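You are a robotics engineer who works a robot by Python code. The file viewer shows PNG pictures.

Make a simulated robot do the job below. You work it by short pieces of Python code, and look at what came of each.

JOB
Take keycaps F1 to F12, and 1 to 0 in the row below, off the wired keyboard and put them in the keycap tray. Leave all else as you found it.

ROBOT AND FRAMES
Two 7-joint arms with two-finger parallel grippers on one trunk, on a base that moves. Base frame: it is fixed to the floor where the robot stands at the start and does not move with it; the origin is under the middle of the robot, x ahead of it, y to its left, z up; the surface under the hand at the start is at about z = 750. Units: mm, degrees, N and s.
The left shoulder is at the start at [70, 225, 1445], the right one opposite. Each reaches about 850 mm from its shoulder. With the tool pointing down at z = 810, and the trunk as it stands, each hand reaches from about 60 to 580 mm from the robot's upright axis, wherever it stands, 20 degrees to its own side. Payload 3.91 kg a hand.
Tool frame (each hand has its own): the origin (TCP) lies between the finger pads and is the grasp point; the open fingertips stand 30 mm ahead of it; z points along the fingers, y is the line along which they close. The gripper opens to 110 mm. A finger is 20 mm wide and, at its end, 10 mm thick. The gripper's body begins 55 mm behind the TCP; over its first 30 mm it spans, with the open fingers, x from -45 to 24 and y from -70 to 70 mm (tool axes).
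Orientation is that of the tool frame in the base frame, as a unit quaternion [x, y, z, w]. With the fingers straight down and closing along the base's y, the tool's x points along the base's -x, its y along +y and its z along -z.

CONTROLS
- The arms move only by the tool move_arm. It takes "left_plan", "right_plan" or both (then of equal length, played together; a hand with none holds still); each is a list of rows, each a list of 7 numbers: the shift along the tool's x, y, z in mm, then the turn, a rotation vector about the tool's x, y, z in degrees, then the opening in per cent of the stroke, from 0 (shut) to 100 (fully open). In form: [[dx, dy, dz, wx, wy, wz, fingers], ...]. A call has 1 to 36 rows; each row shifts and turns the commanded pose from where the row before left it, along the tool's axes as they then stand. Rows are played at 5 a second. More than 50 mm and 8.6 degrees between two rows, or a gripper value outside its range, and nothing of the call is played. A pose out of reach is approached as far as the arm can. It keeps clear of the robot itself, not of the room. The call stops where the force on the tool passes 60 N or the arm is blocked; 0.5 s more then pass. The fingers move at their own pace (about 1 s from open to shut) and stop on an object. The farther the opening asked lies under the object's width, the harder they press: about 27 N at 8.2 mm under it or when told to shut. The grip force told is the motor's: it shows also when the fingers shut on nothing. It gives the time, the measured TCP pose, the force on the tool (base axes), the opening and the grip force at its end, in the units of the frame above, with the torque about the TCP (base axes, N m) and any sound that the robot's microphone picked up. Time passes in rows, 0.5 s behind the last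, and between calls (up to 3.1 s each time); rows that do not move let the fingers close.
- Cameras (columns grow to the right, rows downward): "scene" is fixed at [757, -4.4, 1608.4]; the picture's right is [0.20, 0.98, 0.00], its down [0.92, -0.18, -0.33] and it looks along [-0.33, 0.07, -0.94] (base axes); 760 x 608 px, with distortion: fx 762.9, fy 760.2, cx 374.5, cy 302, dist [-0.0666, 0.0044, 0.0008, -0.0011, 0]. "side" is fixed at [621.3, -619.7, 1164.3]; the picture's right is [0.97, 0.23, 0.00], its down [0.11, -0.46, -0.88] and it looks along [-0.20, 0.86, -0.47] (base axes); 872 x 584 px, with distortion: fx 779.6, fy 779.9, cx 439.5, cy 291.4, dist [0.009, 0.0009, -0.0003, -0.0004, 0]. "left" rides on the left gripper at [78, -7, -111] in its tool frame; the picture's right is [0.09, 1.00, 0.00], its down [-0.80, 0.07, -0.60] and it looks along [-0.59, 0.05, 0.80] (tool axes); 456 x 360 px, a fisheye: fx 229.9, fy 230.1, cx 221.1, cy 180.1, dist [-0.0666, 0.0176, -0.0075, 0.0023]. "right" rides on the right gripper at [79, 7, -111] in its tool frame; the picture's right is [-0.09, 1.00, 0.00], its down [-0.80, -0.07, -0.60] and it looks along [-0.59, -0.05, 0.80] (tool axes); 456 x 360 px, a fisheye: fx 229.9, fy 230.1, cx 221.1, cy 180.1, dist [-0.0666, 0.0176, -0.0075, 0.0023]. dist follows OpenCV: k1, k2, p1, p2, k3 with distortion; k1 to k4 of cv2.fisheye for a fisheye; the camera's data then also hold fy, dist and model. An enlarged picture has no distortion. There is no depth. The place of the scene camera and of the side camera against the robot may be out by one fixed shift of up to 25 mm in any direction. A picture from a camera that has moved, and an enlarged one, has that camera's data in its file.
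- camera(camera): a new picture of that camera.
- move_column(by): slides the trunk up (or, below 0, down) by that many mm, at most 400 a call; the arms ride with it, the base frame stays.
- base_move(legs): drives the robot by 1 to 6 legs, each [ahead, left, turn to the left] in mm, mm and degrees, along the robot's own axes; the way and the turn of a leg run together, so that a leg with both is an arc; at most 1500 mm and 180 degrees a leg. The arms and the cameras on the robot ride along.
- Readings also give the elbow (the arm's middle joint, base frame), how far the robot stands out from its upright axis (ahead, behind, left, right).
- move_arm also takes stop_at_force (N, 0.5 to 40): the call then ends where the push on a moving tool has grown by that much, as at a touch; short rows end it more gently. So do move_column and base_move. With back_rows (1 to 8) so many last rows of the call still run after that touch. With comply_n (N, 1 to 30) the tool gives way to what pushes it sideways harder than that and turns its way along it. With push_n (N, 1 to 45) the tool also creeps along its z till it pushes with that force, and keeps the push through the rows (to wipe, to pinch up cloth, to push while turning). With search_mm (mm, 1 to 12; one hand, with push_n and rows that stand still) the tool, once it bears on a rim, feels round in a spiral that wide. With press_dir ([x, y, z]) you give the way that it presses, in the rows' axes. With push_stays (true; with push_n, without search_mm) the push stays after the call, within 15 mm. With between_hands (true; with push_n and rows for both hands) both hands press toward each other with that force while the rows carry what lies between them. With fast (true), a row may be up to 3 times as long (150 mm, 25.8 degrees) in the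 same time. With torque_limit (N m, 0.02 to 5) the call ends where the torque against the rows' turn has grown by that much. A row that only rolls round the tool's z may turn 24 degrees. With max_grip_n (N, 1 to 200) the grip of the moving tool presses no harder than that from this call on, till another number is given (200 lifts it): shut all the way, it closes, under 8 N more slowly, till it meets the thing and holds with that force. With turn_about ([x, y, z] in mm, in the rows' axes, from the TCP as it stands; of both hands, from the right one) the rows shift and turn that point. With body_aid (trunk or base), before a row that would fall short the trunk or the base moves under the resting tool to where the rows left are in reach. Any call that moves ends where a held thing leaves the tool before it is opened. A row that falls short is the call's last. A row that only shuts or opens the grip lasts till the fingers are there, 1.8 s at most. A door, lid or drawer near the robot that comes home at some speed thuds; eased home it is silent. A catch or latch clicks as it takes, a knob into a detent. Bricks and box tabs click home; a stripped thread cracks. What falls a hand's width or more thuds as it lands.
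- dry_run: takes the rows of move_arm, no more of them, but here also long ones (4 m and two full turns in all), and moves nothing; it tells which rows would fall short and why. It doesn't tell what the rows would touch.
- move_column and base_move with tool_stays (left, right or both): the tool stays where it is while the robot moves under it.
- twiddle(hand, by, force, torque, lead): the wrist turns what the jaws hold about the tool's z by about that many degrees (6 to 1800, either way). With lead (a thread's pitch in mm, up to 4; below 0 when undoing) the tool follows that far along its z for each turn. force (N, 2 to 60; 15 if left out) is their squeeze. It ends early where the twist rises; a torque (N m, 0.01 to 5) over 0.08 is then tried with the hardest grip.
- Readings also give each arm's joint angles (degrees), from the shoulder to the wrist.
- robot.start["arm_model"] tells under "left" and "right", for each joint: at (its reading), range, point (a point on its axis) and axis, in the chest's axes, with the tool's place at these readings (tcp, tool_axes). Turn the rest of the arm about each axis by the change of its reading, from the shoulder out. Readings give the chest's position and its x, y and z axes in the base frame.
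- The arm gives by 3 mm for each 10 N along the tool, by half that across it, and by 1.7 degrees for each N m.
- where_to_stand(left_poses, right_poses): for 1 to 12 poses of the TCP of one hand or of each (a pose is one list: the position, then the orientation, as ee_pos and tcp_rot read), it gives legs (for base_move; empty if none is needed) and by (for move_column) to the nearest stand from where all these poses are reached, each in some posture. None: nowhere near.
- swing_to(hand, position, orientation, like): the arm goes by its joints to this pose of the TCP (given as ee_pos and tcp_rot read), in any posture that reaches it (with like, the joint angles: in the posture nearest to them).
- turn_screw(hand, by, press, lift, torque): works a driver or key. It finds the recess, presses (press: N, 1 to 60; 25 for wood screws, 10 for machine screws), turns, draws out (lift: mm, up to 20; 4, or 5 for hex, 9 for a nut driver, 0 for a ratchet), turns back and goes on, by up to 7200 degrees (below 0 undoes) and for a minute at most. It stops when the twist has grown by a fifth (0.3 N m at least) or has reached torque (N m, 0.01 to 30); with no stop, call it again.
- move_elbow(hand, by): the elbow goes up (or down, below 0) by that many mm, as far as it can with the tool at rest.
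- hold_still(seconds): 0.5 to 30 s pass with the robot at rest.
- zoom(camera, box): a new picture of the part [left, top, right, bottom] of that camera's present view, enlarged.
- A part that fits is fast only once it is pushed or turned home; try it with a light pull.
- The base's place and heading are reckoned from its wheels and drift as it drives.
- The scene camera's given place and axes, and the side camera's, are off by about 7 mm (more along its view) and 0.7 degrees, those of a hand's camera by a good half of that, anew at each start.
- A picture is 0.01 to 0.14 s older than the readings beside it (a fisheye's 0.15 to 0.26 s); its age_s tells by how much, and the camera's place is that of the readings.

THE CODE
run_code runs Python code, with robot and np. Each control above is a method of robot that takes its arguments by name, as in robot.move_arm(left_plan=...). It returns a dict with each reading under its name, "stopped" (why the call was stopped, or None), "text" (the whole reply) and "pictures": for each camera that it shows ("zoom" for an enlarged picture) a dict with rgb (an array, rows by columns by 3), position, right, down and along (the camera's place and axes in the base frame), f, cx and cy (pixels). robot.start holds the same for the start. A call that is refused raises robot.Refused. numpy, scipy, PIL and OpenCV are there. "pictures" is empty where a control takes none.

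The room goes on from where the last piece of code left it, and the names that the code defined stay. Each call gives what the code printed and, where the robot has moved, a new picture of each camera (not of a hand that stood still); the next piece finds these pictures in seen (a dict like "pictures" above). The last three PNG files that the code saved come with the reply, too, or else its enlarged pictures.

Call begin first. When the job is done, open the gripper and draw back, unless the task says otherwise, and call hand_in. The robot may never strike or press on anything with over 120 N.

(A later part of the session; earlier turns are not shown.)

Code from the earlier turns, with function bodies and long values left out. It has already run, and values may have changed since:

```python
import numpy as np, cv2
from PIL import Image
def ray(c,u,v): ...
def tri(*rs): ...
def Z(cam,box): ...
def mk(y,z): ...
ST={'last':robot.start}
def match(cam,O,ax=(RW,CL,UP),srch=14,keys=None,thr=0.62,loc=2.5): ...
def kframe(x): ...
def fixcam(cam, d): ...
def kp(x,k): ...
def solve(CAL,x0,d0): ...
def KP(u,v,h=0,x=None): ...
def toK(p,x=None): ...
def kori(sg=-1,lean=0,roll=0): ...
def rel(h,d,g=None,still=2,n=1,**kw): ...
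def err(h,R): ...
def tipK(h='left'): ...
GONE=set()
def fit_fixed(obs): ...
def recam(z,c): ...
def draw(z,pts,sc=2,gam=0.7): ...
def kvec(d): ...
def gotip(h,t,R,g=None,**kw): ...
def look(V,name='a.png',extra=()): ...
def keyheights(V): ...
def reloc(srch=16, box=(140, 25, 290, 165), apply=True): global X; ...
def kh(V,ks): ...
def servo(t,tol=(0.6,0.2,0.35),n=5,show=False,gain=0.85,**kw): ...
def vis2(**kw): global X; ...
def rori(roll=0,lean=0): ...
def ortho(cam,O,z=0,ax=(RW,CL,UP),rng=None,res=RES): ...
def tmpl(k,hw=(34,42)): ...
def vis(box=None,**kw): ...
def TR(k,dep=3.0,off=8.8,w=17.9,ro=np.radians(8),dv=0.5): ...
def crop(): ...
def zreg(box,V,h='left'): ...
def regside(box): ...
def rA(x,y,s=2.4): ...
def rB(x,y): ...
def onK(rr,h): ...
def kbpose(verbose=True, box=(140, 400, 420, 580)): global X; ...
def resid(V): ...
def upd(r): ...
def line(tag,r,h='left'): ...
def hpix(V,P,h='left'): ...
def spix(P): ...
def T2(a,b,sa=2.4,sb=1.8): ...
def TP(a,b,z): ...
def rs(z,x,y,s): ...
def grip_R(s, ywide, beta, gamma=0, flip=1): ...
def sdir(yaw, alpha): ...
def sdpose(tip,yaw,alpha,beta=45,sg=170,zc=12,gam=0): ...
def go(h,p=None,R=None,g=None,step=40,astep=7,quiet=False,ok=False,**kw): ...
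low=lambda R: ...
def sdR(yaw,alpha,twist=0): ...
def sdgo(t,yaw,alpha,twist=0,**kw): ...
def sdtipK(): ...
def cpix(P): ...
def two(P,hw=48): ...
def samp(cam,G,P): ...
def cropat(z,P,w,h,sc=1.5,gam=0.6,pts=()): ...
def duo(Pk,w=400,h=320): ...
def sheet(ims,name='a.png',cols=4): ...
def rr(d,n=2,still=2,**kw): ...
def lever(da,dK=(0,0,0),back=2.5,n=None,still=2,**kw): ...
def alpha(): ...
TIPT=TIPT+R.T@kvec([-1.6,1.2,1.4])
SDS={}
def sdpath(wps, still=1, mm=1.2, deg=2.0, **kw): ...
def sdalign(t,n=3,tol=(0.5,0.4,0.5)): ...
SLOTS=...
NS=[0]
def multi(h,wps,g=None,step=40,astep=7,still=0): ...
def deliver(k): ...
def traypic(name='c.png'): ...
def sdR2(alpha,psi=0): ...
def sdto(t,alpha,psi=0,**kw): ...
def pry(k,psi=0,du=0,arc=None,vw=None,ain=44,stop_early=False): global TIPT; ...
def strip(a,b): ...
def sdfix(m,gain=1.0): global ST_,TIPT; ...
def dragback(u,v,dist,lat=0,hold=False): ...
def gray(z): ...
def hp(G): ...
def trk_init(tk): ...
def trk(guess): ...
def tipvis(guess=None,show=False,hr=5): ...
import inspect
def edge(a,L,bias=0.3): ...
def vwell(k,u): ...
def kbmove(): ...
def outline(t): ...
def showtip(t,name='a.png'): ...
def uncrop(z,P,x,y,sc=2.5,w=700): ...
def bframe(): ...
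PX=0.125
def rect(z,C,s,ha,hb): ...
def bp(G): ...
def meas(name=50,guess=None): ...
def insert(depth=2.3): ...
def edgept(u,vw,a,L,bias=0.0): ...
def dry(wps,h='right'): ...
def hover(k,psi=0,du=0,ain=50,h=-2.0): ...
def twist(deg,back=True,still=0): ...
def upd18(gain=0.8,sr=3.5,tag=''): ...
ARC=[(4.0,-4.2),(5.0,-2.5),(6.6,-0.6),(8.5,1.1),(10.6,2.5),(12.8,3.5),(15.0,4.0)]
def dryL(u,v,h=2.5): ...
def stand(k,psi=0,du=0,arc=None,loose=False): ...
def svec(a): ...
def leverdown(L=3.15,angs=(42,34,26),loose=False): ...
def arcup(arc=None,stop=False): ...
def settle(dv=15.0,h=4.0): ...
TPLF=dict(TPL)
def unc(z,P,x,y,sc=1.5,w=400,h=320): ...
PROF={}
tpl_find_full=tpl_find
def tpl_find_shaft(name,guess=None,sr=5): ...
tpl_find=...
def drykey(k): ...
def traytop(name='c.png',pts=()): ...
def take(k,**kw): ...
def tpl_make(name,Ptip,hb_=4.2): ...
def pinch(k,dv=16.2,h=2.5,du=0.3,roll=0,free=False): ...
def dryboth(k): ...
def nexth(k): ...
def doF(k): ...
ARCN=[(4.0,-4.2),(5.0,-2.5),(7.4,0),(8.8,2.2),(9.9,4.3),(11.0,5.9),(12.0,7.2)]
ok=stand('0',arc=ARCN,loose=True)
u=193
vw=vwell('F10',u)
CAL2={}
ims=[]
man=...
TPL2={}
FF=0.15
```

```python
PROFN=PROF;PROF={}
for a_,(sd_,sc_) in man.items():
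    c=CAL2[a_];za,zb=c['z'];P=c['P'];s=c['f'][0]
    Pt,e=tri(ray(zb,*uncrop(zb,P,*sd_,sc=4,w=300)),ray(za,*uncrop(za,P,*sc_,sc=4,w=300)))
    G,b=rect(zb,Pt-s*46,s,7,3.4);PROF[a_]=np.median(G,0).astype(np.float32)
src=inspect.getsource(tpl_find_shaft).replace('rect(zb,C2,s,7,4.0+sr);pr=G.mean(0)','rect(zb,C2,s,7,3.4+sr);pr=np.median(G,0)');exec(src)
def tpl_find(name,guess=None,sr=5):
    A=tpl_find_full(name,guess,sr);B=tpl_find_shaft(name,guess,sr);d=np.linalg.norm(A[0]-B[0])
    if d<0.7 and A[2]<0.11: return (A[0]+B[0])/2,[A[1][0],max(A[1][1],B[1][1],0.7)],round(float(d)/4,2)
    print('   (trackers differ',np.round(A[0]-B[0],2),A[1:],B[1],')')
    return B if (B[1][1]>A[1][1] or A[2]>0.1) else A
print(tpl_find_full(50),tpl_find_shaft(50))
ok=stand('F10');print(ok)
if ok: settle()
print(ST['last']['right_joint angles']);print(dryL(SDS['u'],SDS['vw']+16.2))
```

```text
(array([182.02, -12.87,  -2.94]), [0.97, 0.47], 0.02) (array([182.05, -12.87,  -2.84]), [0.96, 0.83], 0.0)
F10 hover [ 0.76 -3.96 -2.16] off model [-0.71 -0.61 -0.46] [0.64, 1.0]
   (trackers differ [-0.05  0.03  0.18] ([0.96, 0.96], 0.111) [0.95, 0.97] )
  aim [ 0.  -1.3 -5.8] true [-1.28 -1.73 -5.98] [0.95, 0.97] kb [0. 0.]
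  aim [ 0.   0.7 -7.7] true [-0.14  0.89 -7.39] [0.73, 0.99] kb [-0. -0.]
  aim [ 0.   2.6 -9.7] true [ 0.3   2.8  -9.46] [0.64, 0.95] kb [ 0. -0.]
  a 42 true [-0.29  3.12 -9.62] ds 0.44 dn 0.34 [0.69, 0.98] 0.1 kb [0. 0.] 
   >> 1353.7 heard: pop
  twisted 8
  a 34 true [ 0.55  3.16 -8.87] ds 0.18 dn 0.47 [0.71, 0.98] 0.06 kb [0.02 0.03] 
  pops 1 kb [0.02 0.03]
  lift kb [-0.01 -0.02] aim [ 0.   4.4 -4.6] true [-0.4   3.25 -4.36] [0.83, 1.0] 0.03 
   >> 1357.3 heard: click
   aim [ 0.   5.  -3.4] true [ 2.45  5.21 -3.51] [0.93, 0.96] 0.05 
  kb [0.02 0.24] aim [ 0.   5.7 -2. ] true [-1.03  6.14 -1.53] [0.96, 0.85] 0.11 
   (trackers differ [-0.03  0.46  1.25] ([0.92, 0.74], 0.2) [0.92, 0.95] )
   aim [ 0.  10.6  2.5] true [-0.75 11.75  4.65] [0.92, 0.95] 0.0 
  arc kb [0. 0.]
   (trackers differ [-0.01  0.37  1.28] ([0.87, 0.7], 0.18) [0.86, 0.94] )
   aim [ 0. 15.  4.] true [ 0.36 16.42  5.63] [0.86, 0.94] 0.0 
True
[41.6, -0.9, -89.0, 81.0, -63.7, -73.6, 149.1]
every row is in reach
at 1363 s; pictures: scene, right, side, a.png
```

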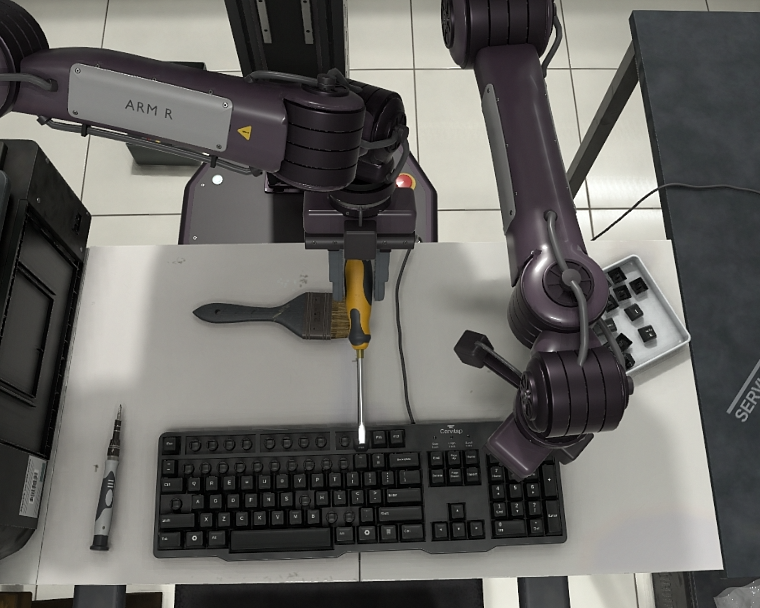

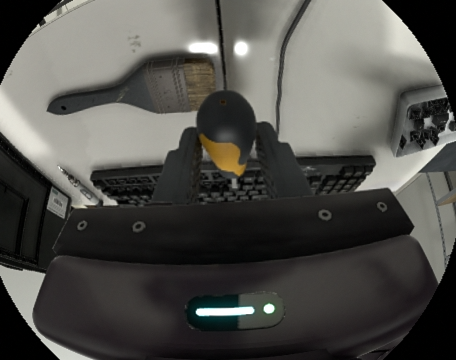

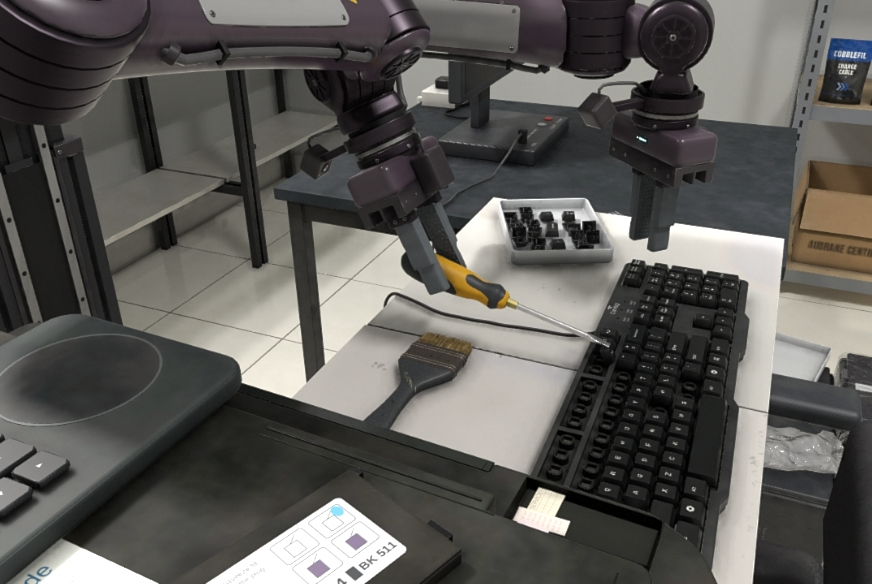

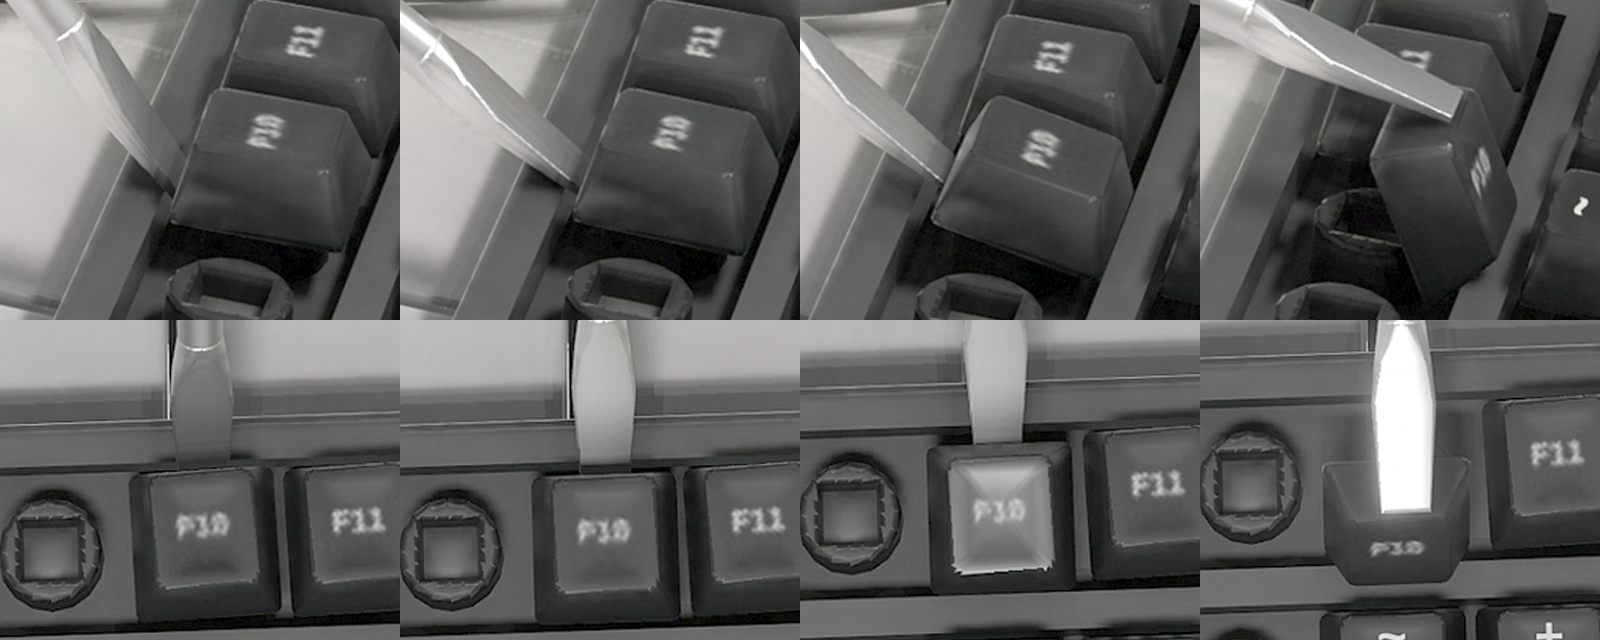

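```python
u,vw=SDS['u'],SDS['vw'];print(SDS['t']-[u,vw,0],sdtipK()-[u,vw,0],ST['last']['right_mean force'])
ims=[]
for d in ([0,-0.5,3],[0,-1,5],[0,-4,6]):
    r=rr(d,n=4,still=2);ims.append(duo([u,vw+12,0]));print(sdtipK()-[u,vw,0],r['right_mean force'])
sheet(ims,cols=3);kbpose()
g_=sdtipK();print(tpl_find_full(18,g_,8),tpl_find_shaft(18,g_,8),g_)
```

```text
[ 0.36 16.42  5.63] [ 0.53 14.27 -0.23] [0.07, 0.33, -0.29]
[ 0.39 13.33  1.03] [0.02, 0.36, -0.55]
[ 0.95 14.12  7.53] [0.22, 0.22, -1.19]
[ 0.91  8.33 13.6 ] [0.4, -0.09, -0.9]
kb 35 [-0. -0.  0.] 0.04 off start [-3.57  9.74] [-4.05 -9.85]
(array([184.29,  -2.21,  13.61]), [0.83, 0.83], 0.111) (array([184.43,  -1.19,  18.9 ]), [0.82, 0.91], 0.0) [184.16  -3.32  13.6 ]
at 1366 s; pictures: scene, right, side, a.png
```

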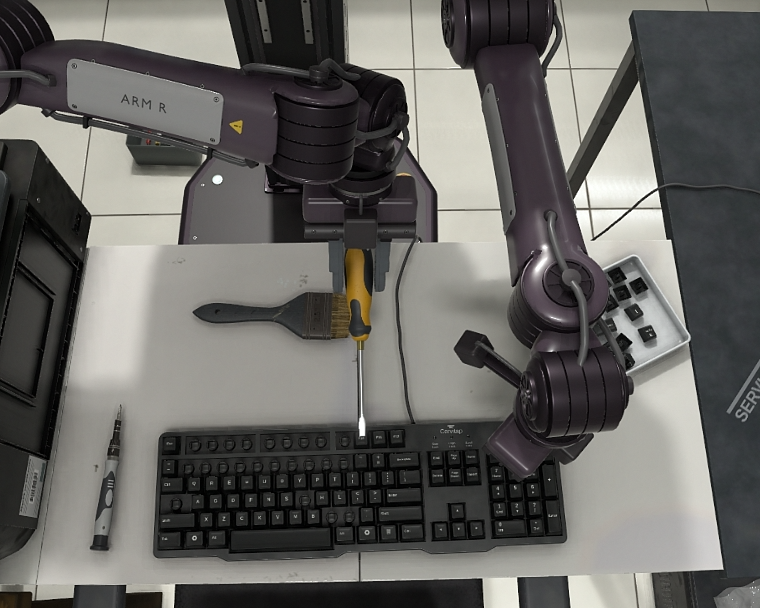

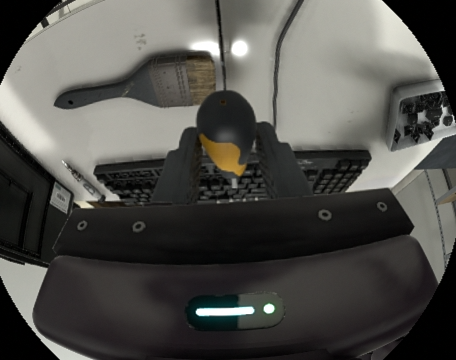

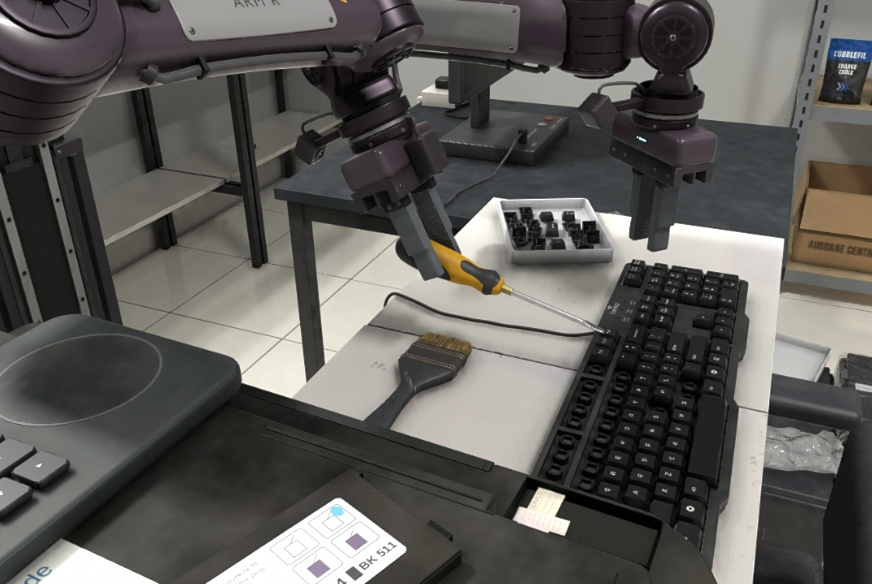

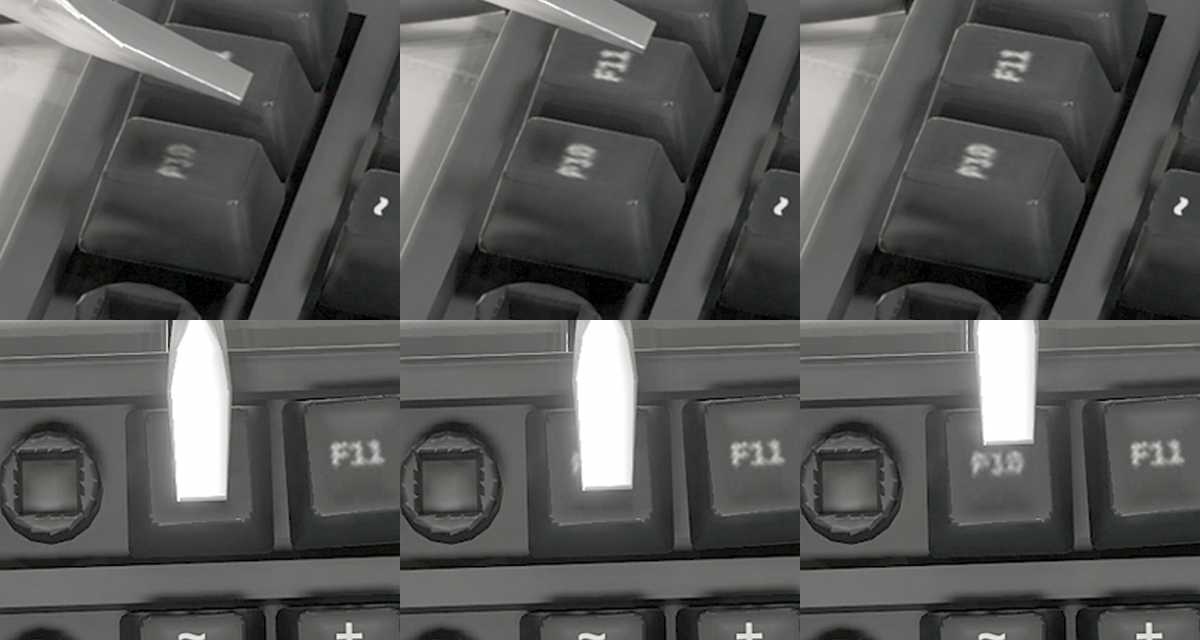

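```python
for i in range(3):
    B=tpl_find_shaft(18,sdtipK(),8);sdfix(B[0],1.0);A=tpl_find_full(18,None,5);print(B,A,alpha())
print(TIPT)
sdto([u,vw-4,8],18,step=5,astep=2);rel('right',[0,0,0],still=2);print(tpl_find_full(18),tpl_find_shaft(18),sdtipK())
nexth('F10');hover('F10');showtip(SDS['t'])
```

```text
(array([184.43,  -1.19,  18.9 ]), [0.82, 0.92], 0.0) (array([184.37,  -0.71,  20.76]), [0.83, 0.6], 0.06) 16.054148303576174
(array([184.42,  -0.79,  20.31]), [0.84, 0.93], 0.0) (array([184.36,  -0.62,  20.9 ]), [0.83, 0.61], 0.08) 15.57798592137704
(array([184.4 ,  -0.71,  20.76]), [0.83, 0.93], 0.0) (array([184.35,  -0.66,  21.  ]), [0.83, 0.61], 0.0) 15.431729452141285
[-126.42    2.34  133.65]
(array([182.55, -16.01,   8.48]), [0.99, 0.55], 0.1) (array([182.61, -15.94,   8.31]), [0.98, 0.98], 0.0) [183.01 -16.5    8.07]
[42.7, -2.2, -87.1, 81.3, -75.3, -70.9, 158.1]
[76.6, -10.8, -99.5, 65.1, -81.8, -1.8, 163.2]
F10 hover [-1.48 -2.8  -2.68] off model [-0.66 -0.66 -0.29] [0.95, 0.97]
at 1377 s; pictures: scene, right, side, a.png
```

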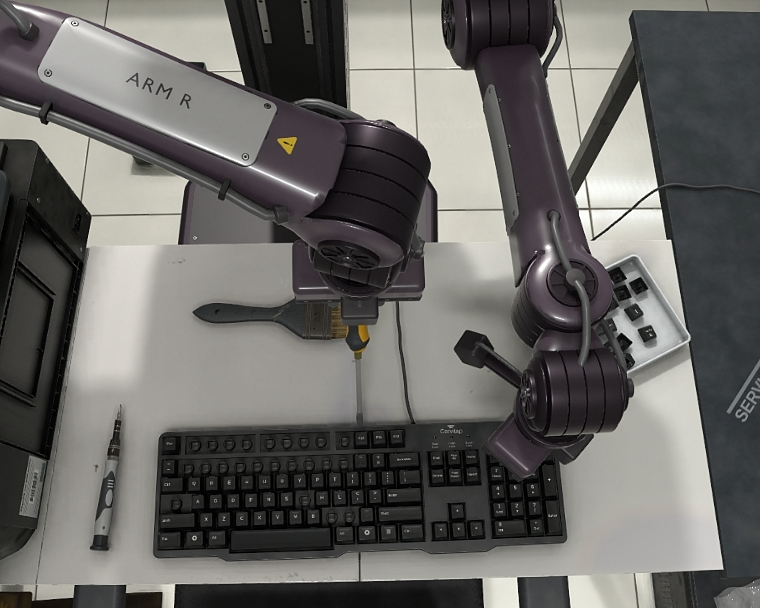

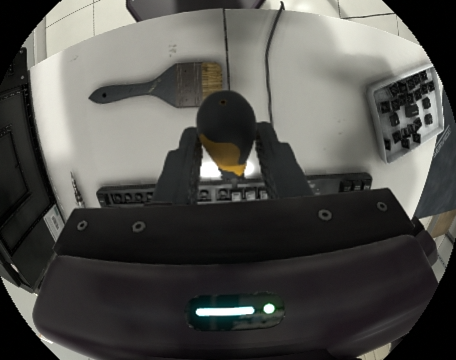

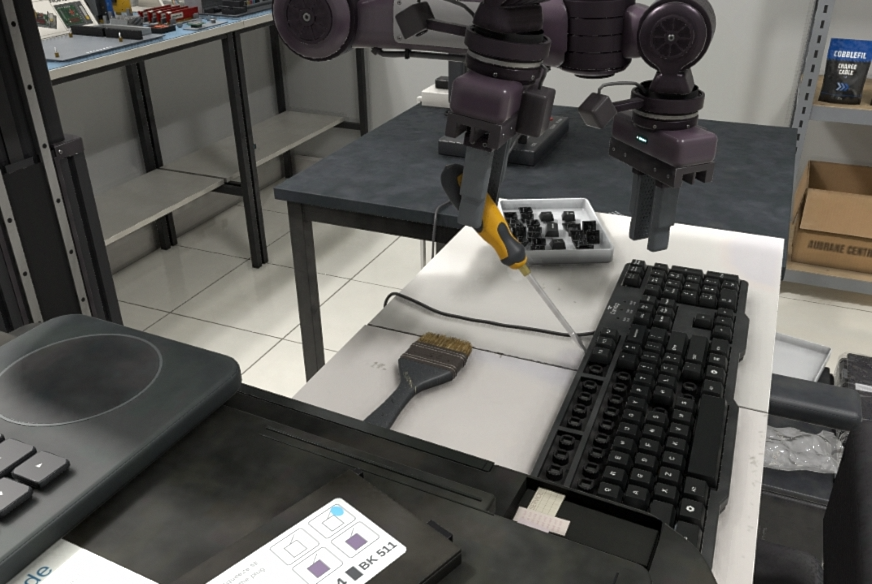

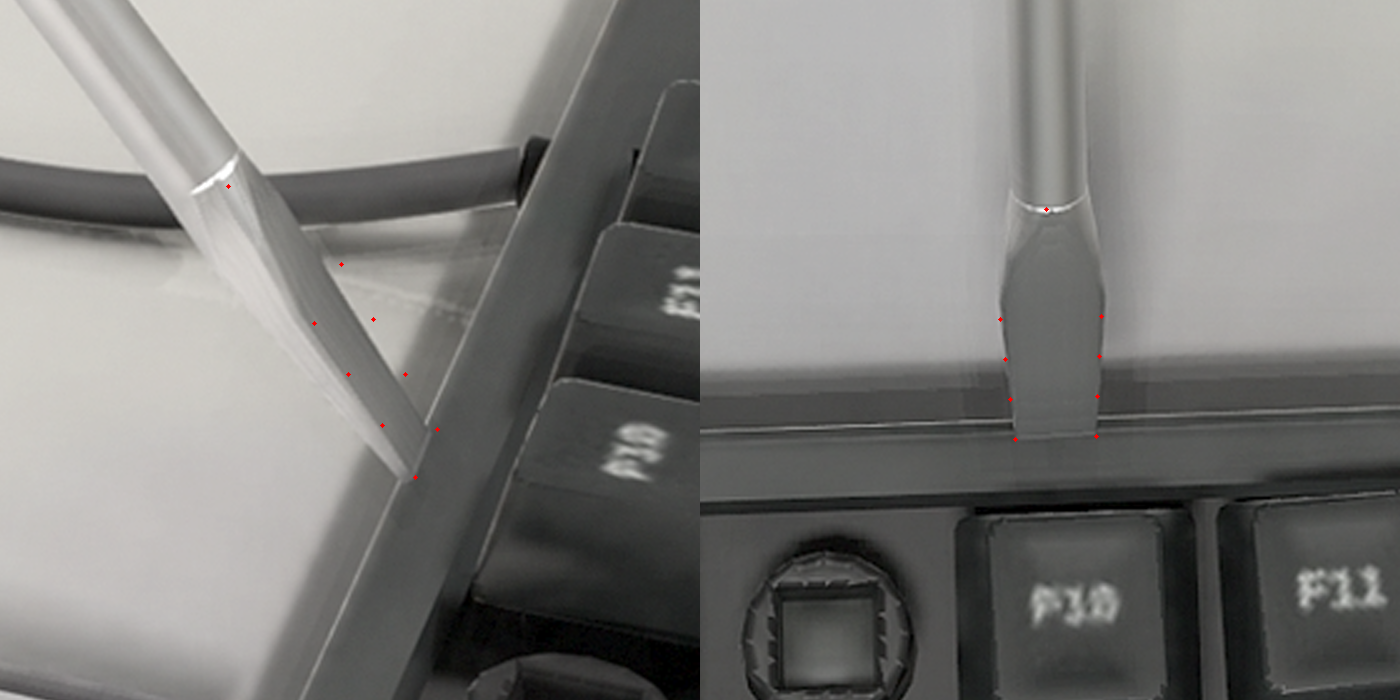

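```python
def arcup(arc=None,stop=False):
    u,vw=SDS['u'],SDS['vw'];GONE.add(SDS['k']);arc=arc or ARC;ims=[];a=SDS['a']
    sdpath([(u,vw+3.8,-7.6,a),(u,vw+4.3,-6.4,a)],mm=0.8,still=2);d=kbmove();upd18(0.8,tag='lift1 kb %s'%np.round(d,2));assert np.abs(d).max()<1.2,d
    sdpath([(u,vw+4.9,-5.6,a),(u,vw+5.3,-4.6,a)],mm=0.8,still=2);d=kbmove();t=upd18(0.8,tag='lift2 kb %s'%np.round(d,2));ims.append(duo([u,vw+8,-2]))
    assert np.abs(d).max()<1.2 and t[1]-vw>3.8,(d,t)
    if a>30:
        SDS['t']=SDS['t']-svec(26)[0]*FF;sdpath([(u,vw+5.8,-3.4,26)],still=2);upd18(0.8)
    SDS['t']=SDS['t']-svec(18)[0]*FF;sdpath([(u,vw+6.4,-2.0,18)],still=2);d=kbmove();upd18(0.8,tag='kb %s'%np.round(d,2))
    assert np.abs(d).max()<1.2,d
    sdpath([(u,vw+a,b,18) for a,b in arc[2:-2]],still=1);upd18(0.7)
    sdpath([(u,vw+a,b,18) for a,b in arc[-2:]],still=2);d=kbmove();print('  arc kb',d);ims.append(duo([u,vw+12,0]));upd18(1)
    return ims
ARC=[(4.0,-4.2),(5.0,-2.5),(7.2,-0.6),(8.9,1.1),(10.8,2.5),(12.8,3.5),(15.0,4.0)]
ims=[insert()]
if SDS['ok']:
    ims.append(leverdown(L=3.5,loose=True));ims+=arcup();settle()
sheet(ims,cols=4);print(ST['last']['right_joint angles']);print(dryL(SDS['u'],SDS['vw']+16.2))
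```

```text
(trackers differ [ 0.03 -0.05 -0.15] ([0.71, 0.71], 0.111) [0.71, 0.97] )
  aim [ 0.  -1.3 -5.8] true [ 0.98 -1.18 -5.66] [0.71, 0.97] kb [0. 0.]
  aim [ 0.   0.7 -7.7] true [-0.82  0.81 -7.24] [0.88, 0.97] kb [0. 0.]
  aim [ 0.   2.6 -9.7] true [ 0.09  3.13 -9.56] [0.65, 0.99] kb [-0. -0.]
  a 42 true [-0.02  3.05 -9.4 ] ds -0.11 dn 0.42 [0.64, 0.99] 0.06 kb [ 0. -0.] 
  a 34 true [-0.15  3.8  -9.18] ds 0.53 dn 0.54 [0.74, 1.0] 0.08 kb [-0. -0.] 
  pops 0 kb [ 0. -0.]
  lift1 kb [-0. -0.] aim [ 0.   4.3 -6.4] true [-0.31  4.94 -5.92] [0.77, 0.97] 0.09 
  lift2 kb [-0. -0.] aim [ 0.   5.3 -4.6] true [ 0.6   5.03 -5.04] [0.7, 1.0] 0.07 
   aim [ 0.   5.8 -3.4] true [-0.18  5.89 -2.83] [0.87, 0.97] 0.09 
  kb [0. 0.] aim [ 0.   6.4 -2. ] true [ 0.68  5.24 -1.68] [0.87, 0.79] 0.06 
   aim [ 0.  10.8  2.5] true [-0.84 10.47  2.55] [0.95, 0.96] 0.1 
  arc kb [-0.  0.]
   aim [ 0. 15.  4.] true [-0.31 15.66  3.37] [0.89, 0.99] 0.08 
[42.4, -1.8, -87.4, 79.6, -68.9, -70.4, 152.5]
every row is in reach
at 1392 s; pictures: scene, right, side, a.png
```

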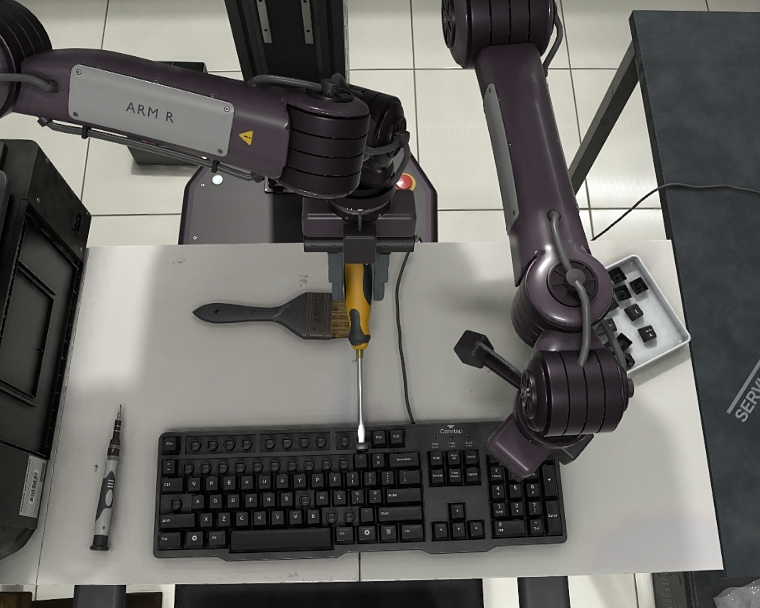

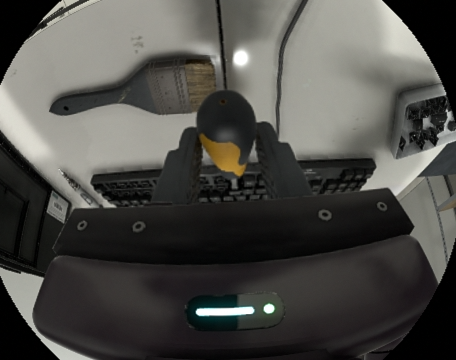

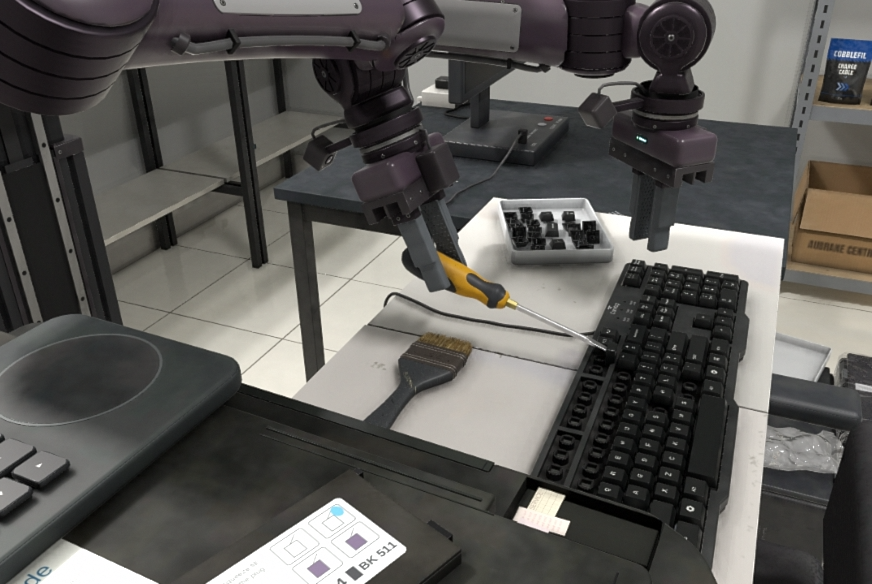

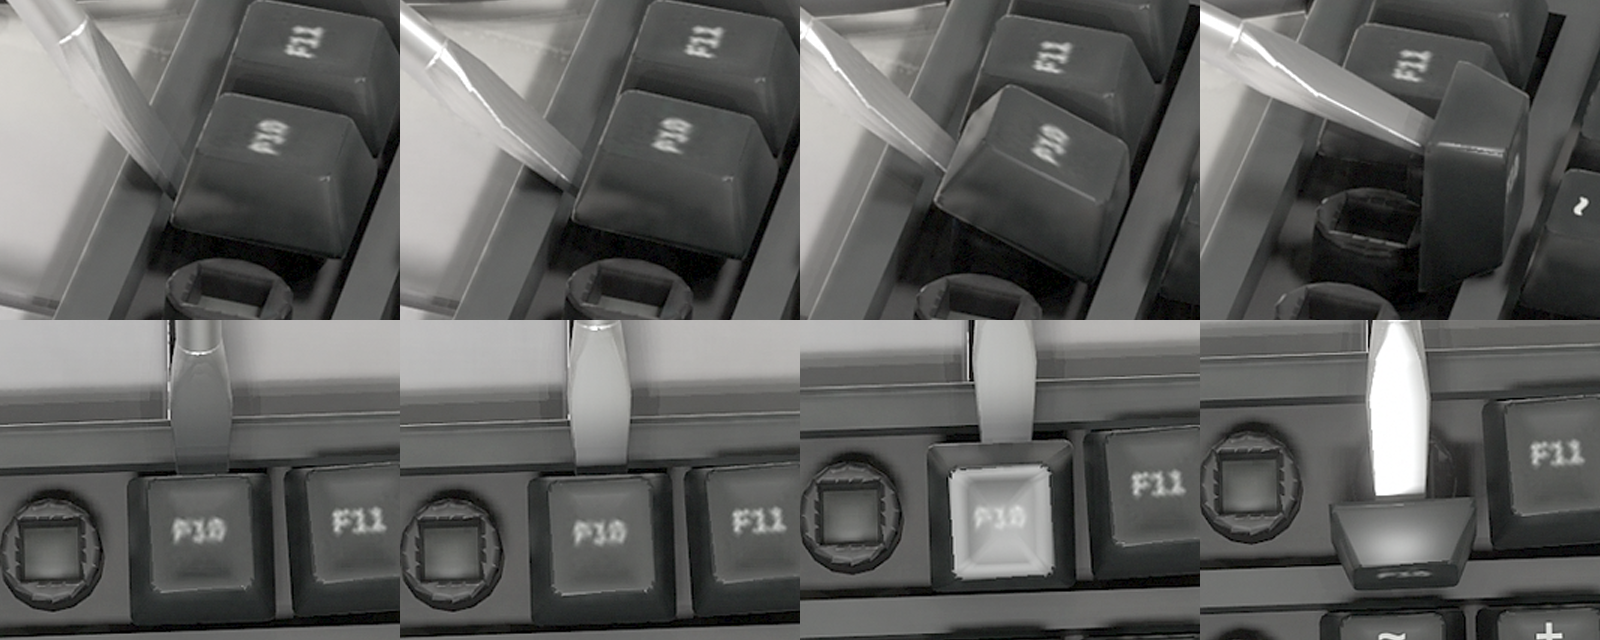

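```python
take('F10',du=0.3,h=2.7)
print(drykey('F11'));print(drykey('F12'))
```

```text
F10 tip [183.2    4.67   2.06] w 17.1 5.5
delivered F10 slot (46, 108) n 20
every row is in reach
right hand would fall short: row 6 (row 6: the arm would meet the robot's body; short by 16.0 mm and 0.0 degrees; another posture of the arm reaches the last pose; with body_aid the robot looks for a place from which the rows are in reach)
at 1415 s; pictures: scene, right, side, b.png, c.png
```

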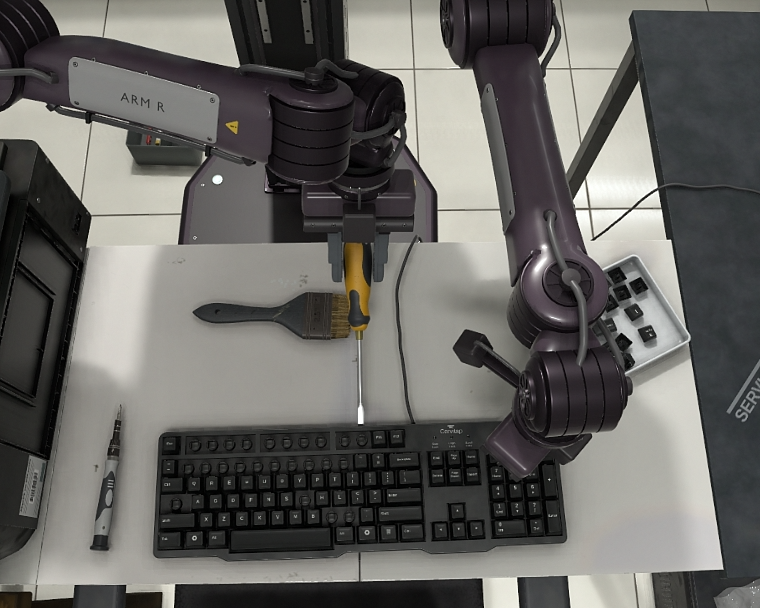

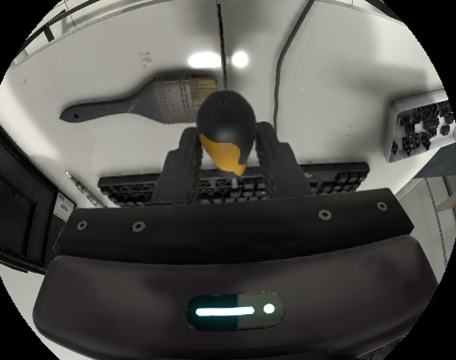

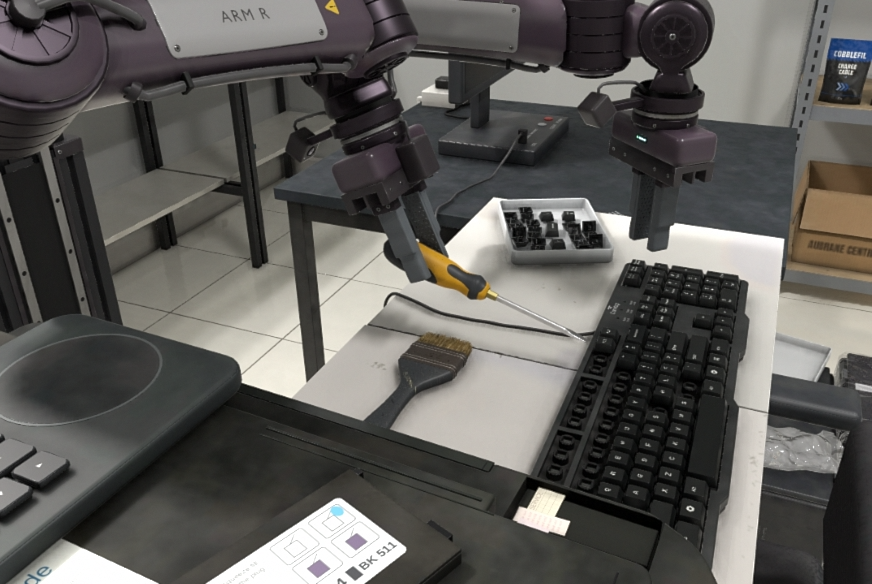

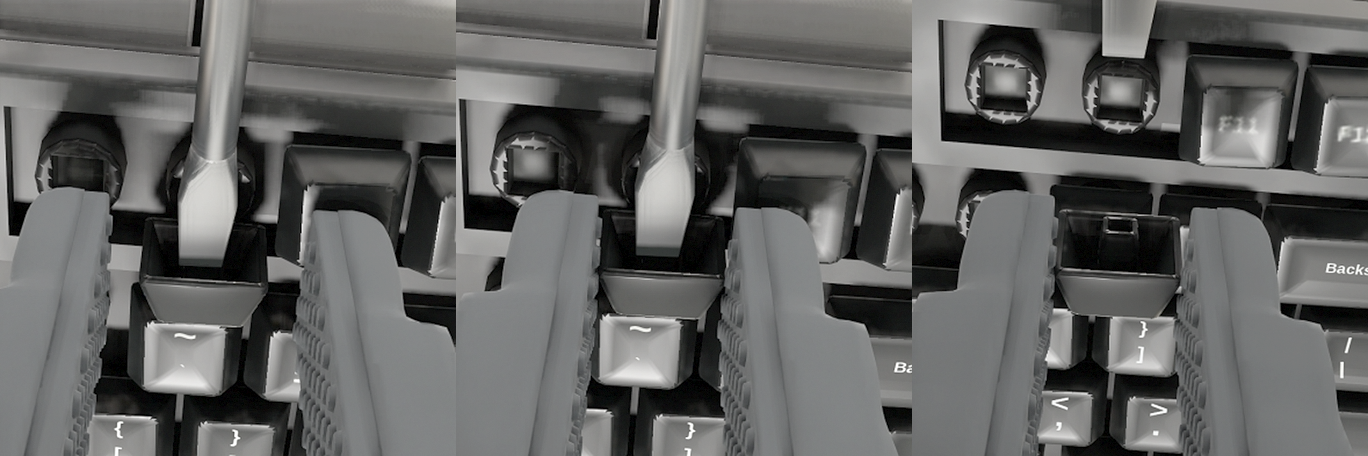

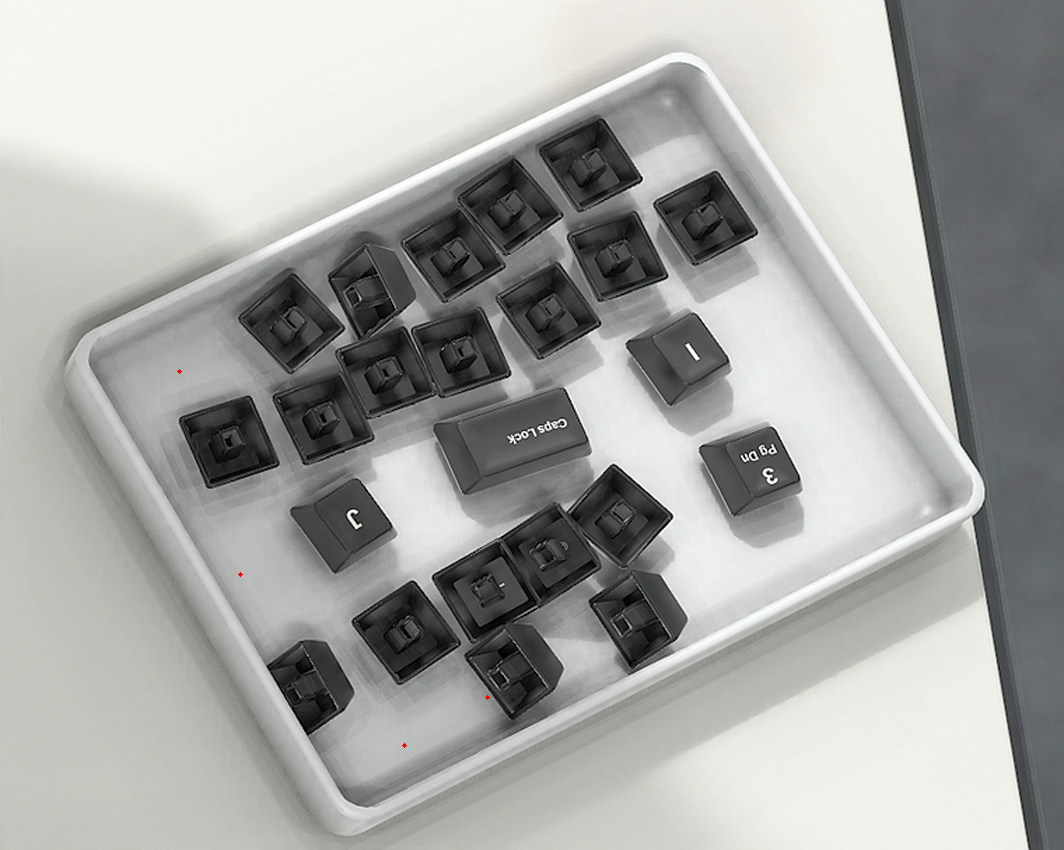

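```python
traypic('c.png');Image.fromarray(draw(Z('left',[295,45,440,205]),[],2.2,0.8)).save('b.png')
```

```text
at 1415 s; pictures: c.png, b.png
```

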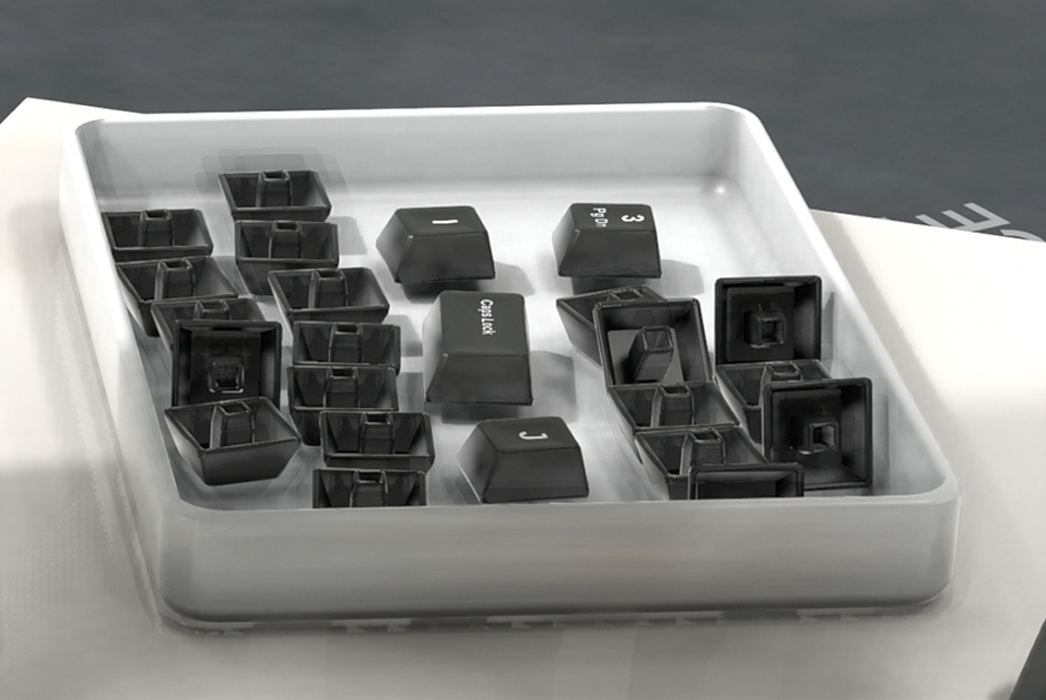

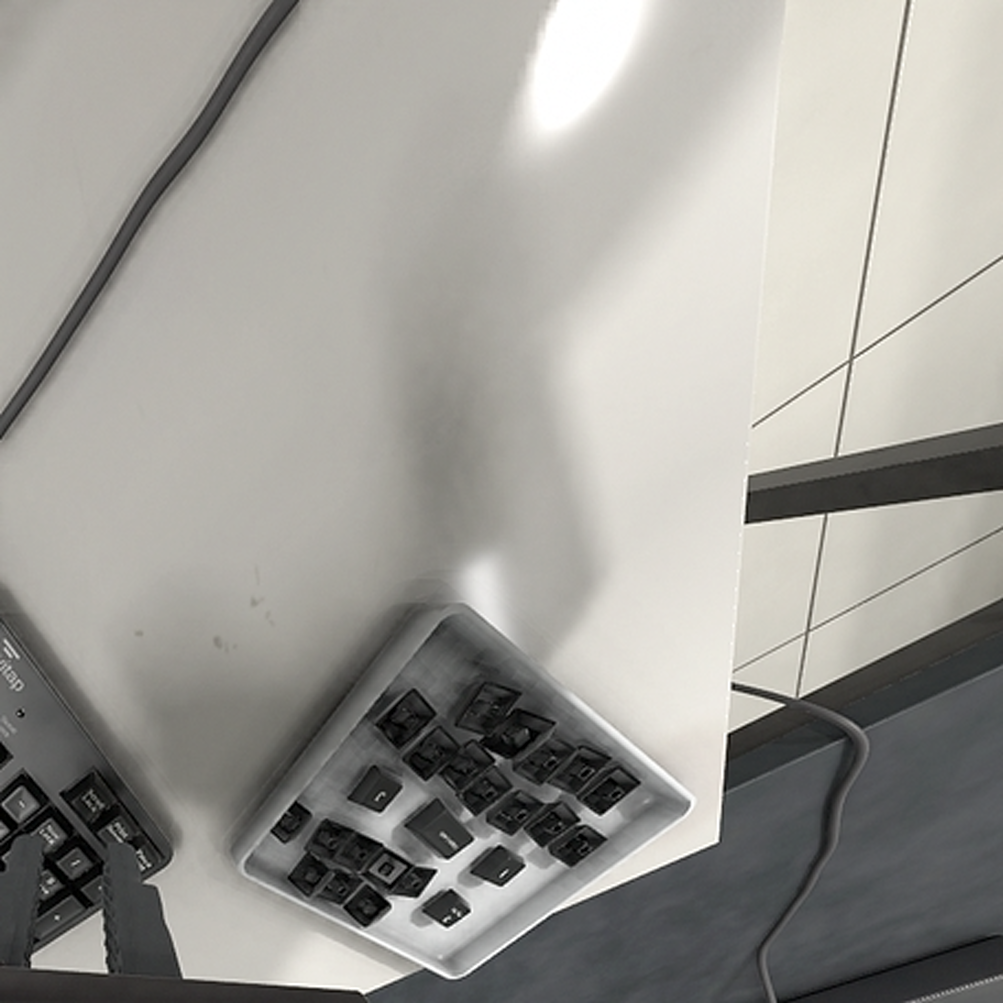

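```python
SLOTS[NS[0]:]=[(22,14,774),(19,108,774),(12,60,774)]
def stand(k,psi=0,du=0,arc=None,loose=False):
    hover(k,psi,du);ims=[insert()]
    if SDS['ok']:
        ims.append(leverdown(L=3.4,loose=loose))
        if SDS['pops'] or loose: ims+=arcup(arc)
    sheet(ims,cols=4);return len(ims)==4
doF('F11')
```

```text
[41.4, -2.1, -86.3, 81.5, -73.9, -72.5, 156.3]
[78.1, -14.9, -102.1, 61.7, -80.3, 1.0, 164.0]
F11 hover [-0.03 -2.26 -0.28] off model [0.16 0.41 1.07] [0.97, 0.95]
  aim [ 0.  -1.3 -5.8] true [-0.42 -1.18 -6.54] [0.96, 0.97] kb [-0. -0.]
  aim [ 0.   0.7 -7.7] true [-0.34  1.24 -7.48] [0.9, 0.95] kb [0. 0.]
  aim [ 0.   2.6 -9.7] true [ 0.44  2.85 -9.05] [0.89, 0.97] kb [0. 0.]
  a 42 true [ 0.95  2.94 -8.88] ds -0.44 dn 0.74 [0.88, 0.96] 0.01 kb [0. 0.] 
   >> 1430.3 heard: pop
  a 34 true [-0.95  2.83 -8.5 ] ds -0.56 dn 0.57 [0.92, 0.99] 0.11 kb [-0.11  0.09] 
  pops 1 kb [-0.11  0.09]
  lift1 kb [ 0.   -0.02] aim [ 0.   4.3 -6.4] true [ 0.06  4.5  -6.16] [0.91, 1.0] 0.04 
  lift2 kb [ 0. -0.] aim [ 0.   5.3 -4.6] true [-0.18  5.1  -5.14] [0.88, 1.0] 0.04 
   aim [ 0.   5.8 -3.4] true [ 1.08  6.32 -3.35] [0.95, 1.0] 0.03 
  kb [-0. -0.] aim [ 0.   6.4 -2. ] true [-1.17  6.27 -1.48] [0.97, 0.97] 0.09 
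   (trackers differ [ 0.06 -0.07  0.25] ([0.95, 0.65], 0.2) [0.94, 0.99] )
   aim [ 0.  10.8  2.5] true [-0.4  11.28  1.68] [0.94, 0.99] 0.0 
  arc kb [-0.  0.]
   aim [ 0. 15.  4.] true [ 0.86 14.29  4.87] [0.92, 0.98] 0.05 
True
   aim [ 0. 15.  4.] true [-0.   14.76  4.06] [0.93, 1.0] 0.06 
[41.7, -5.0, -87.0, 76.4, -67.3, -71.6, 150.3]
every row is in reach
at 1440 s; pictures: scene, right, side, a.png
```

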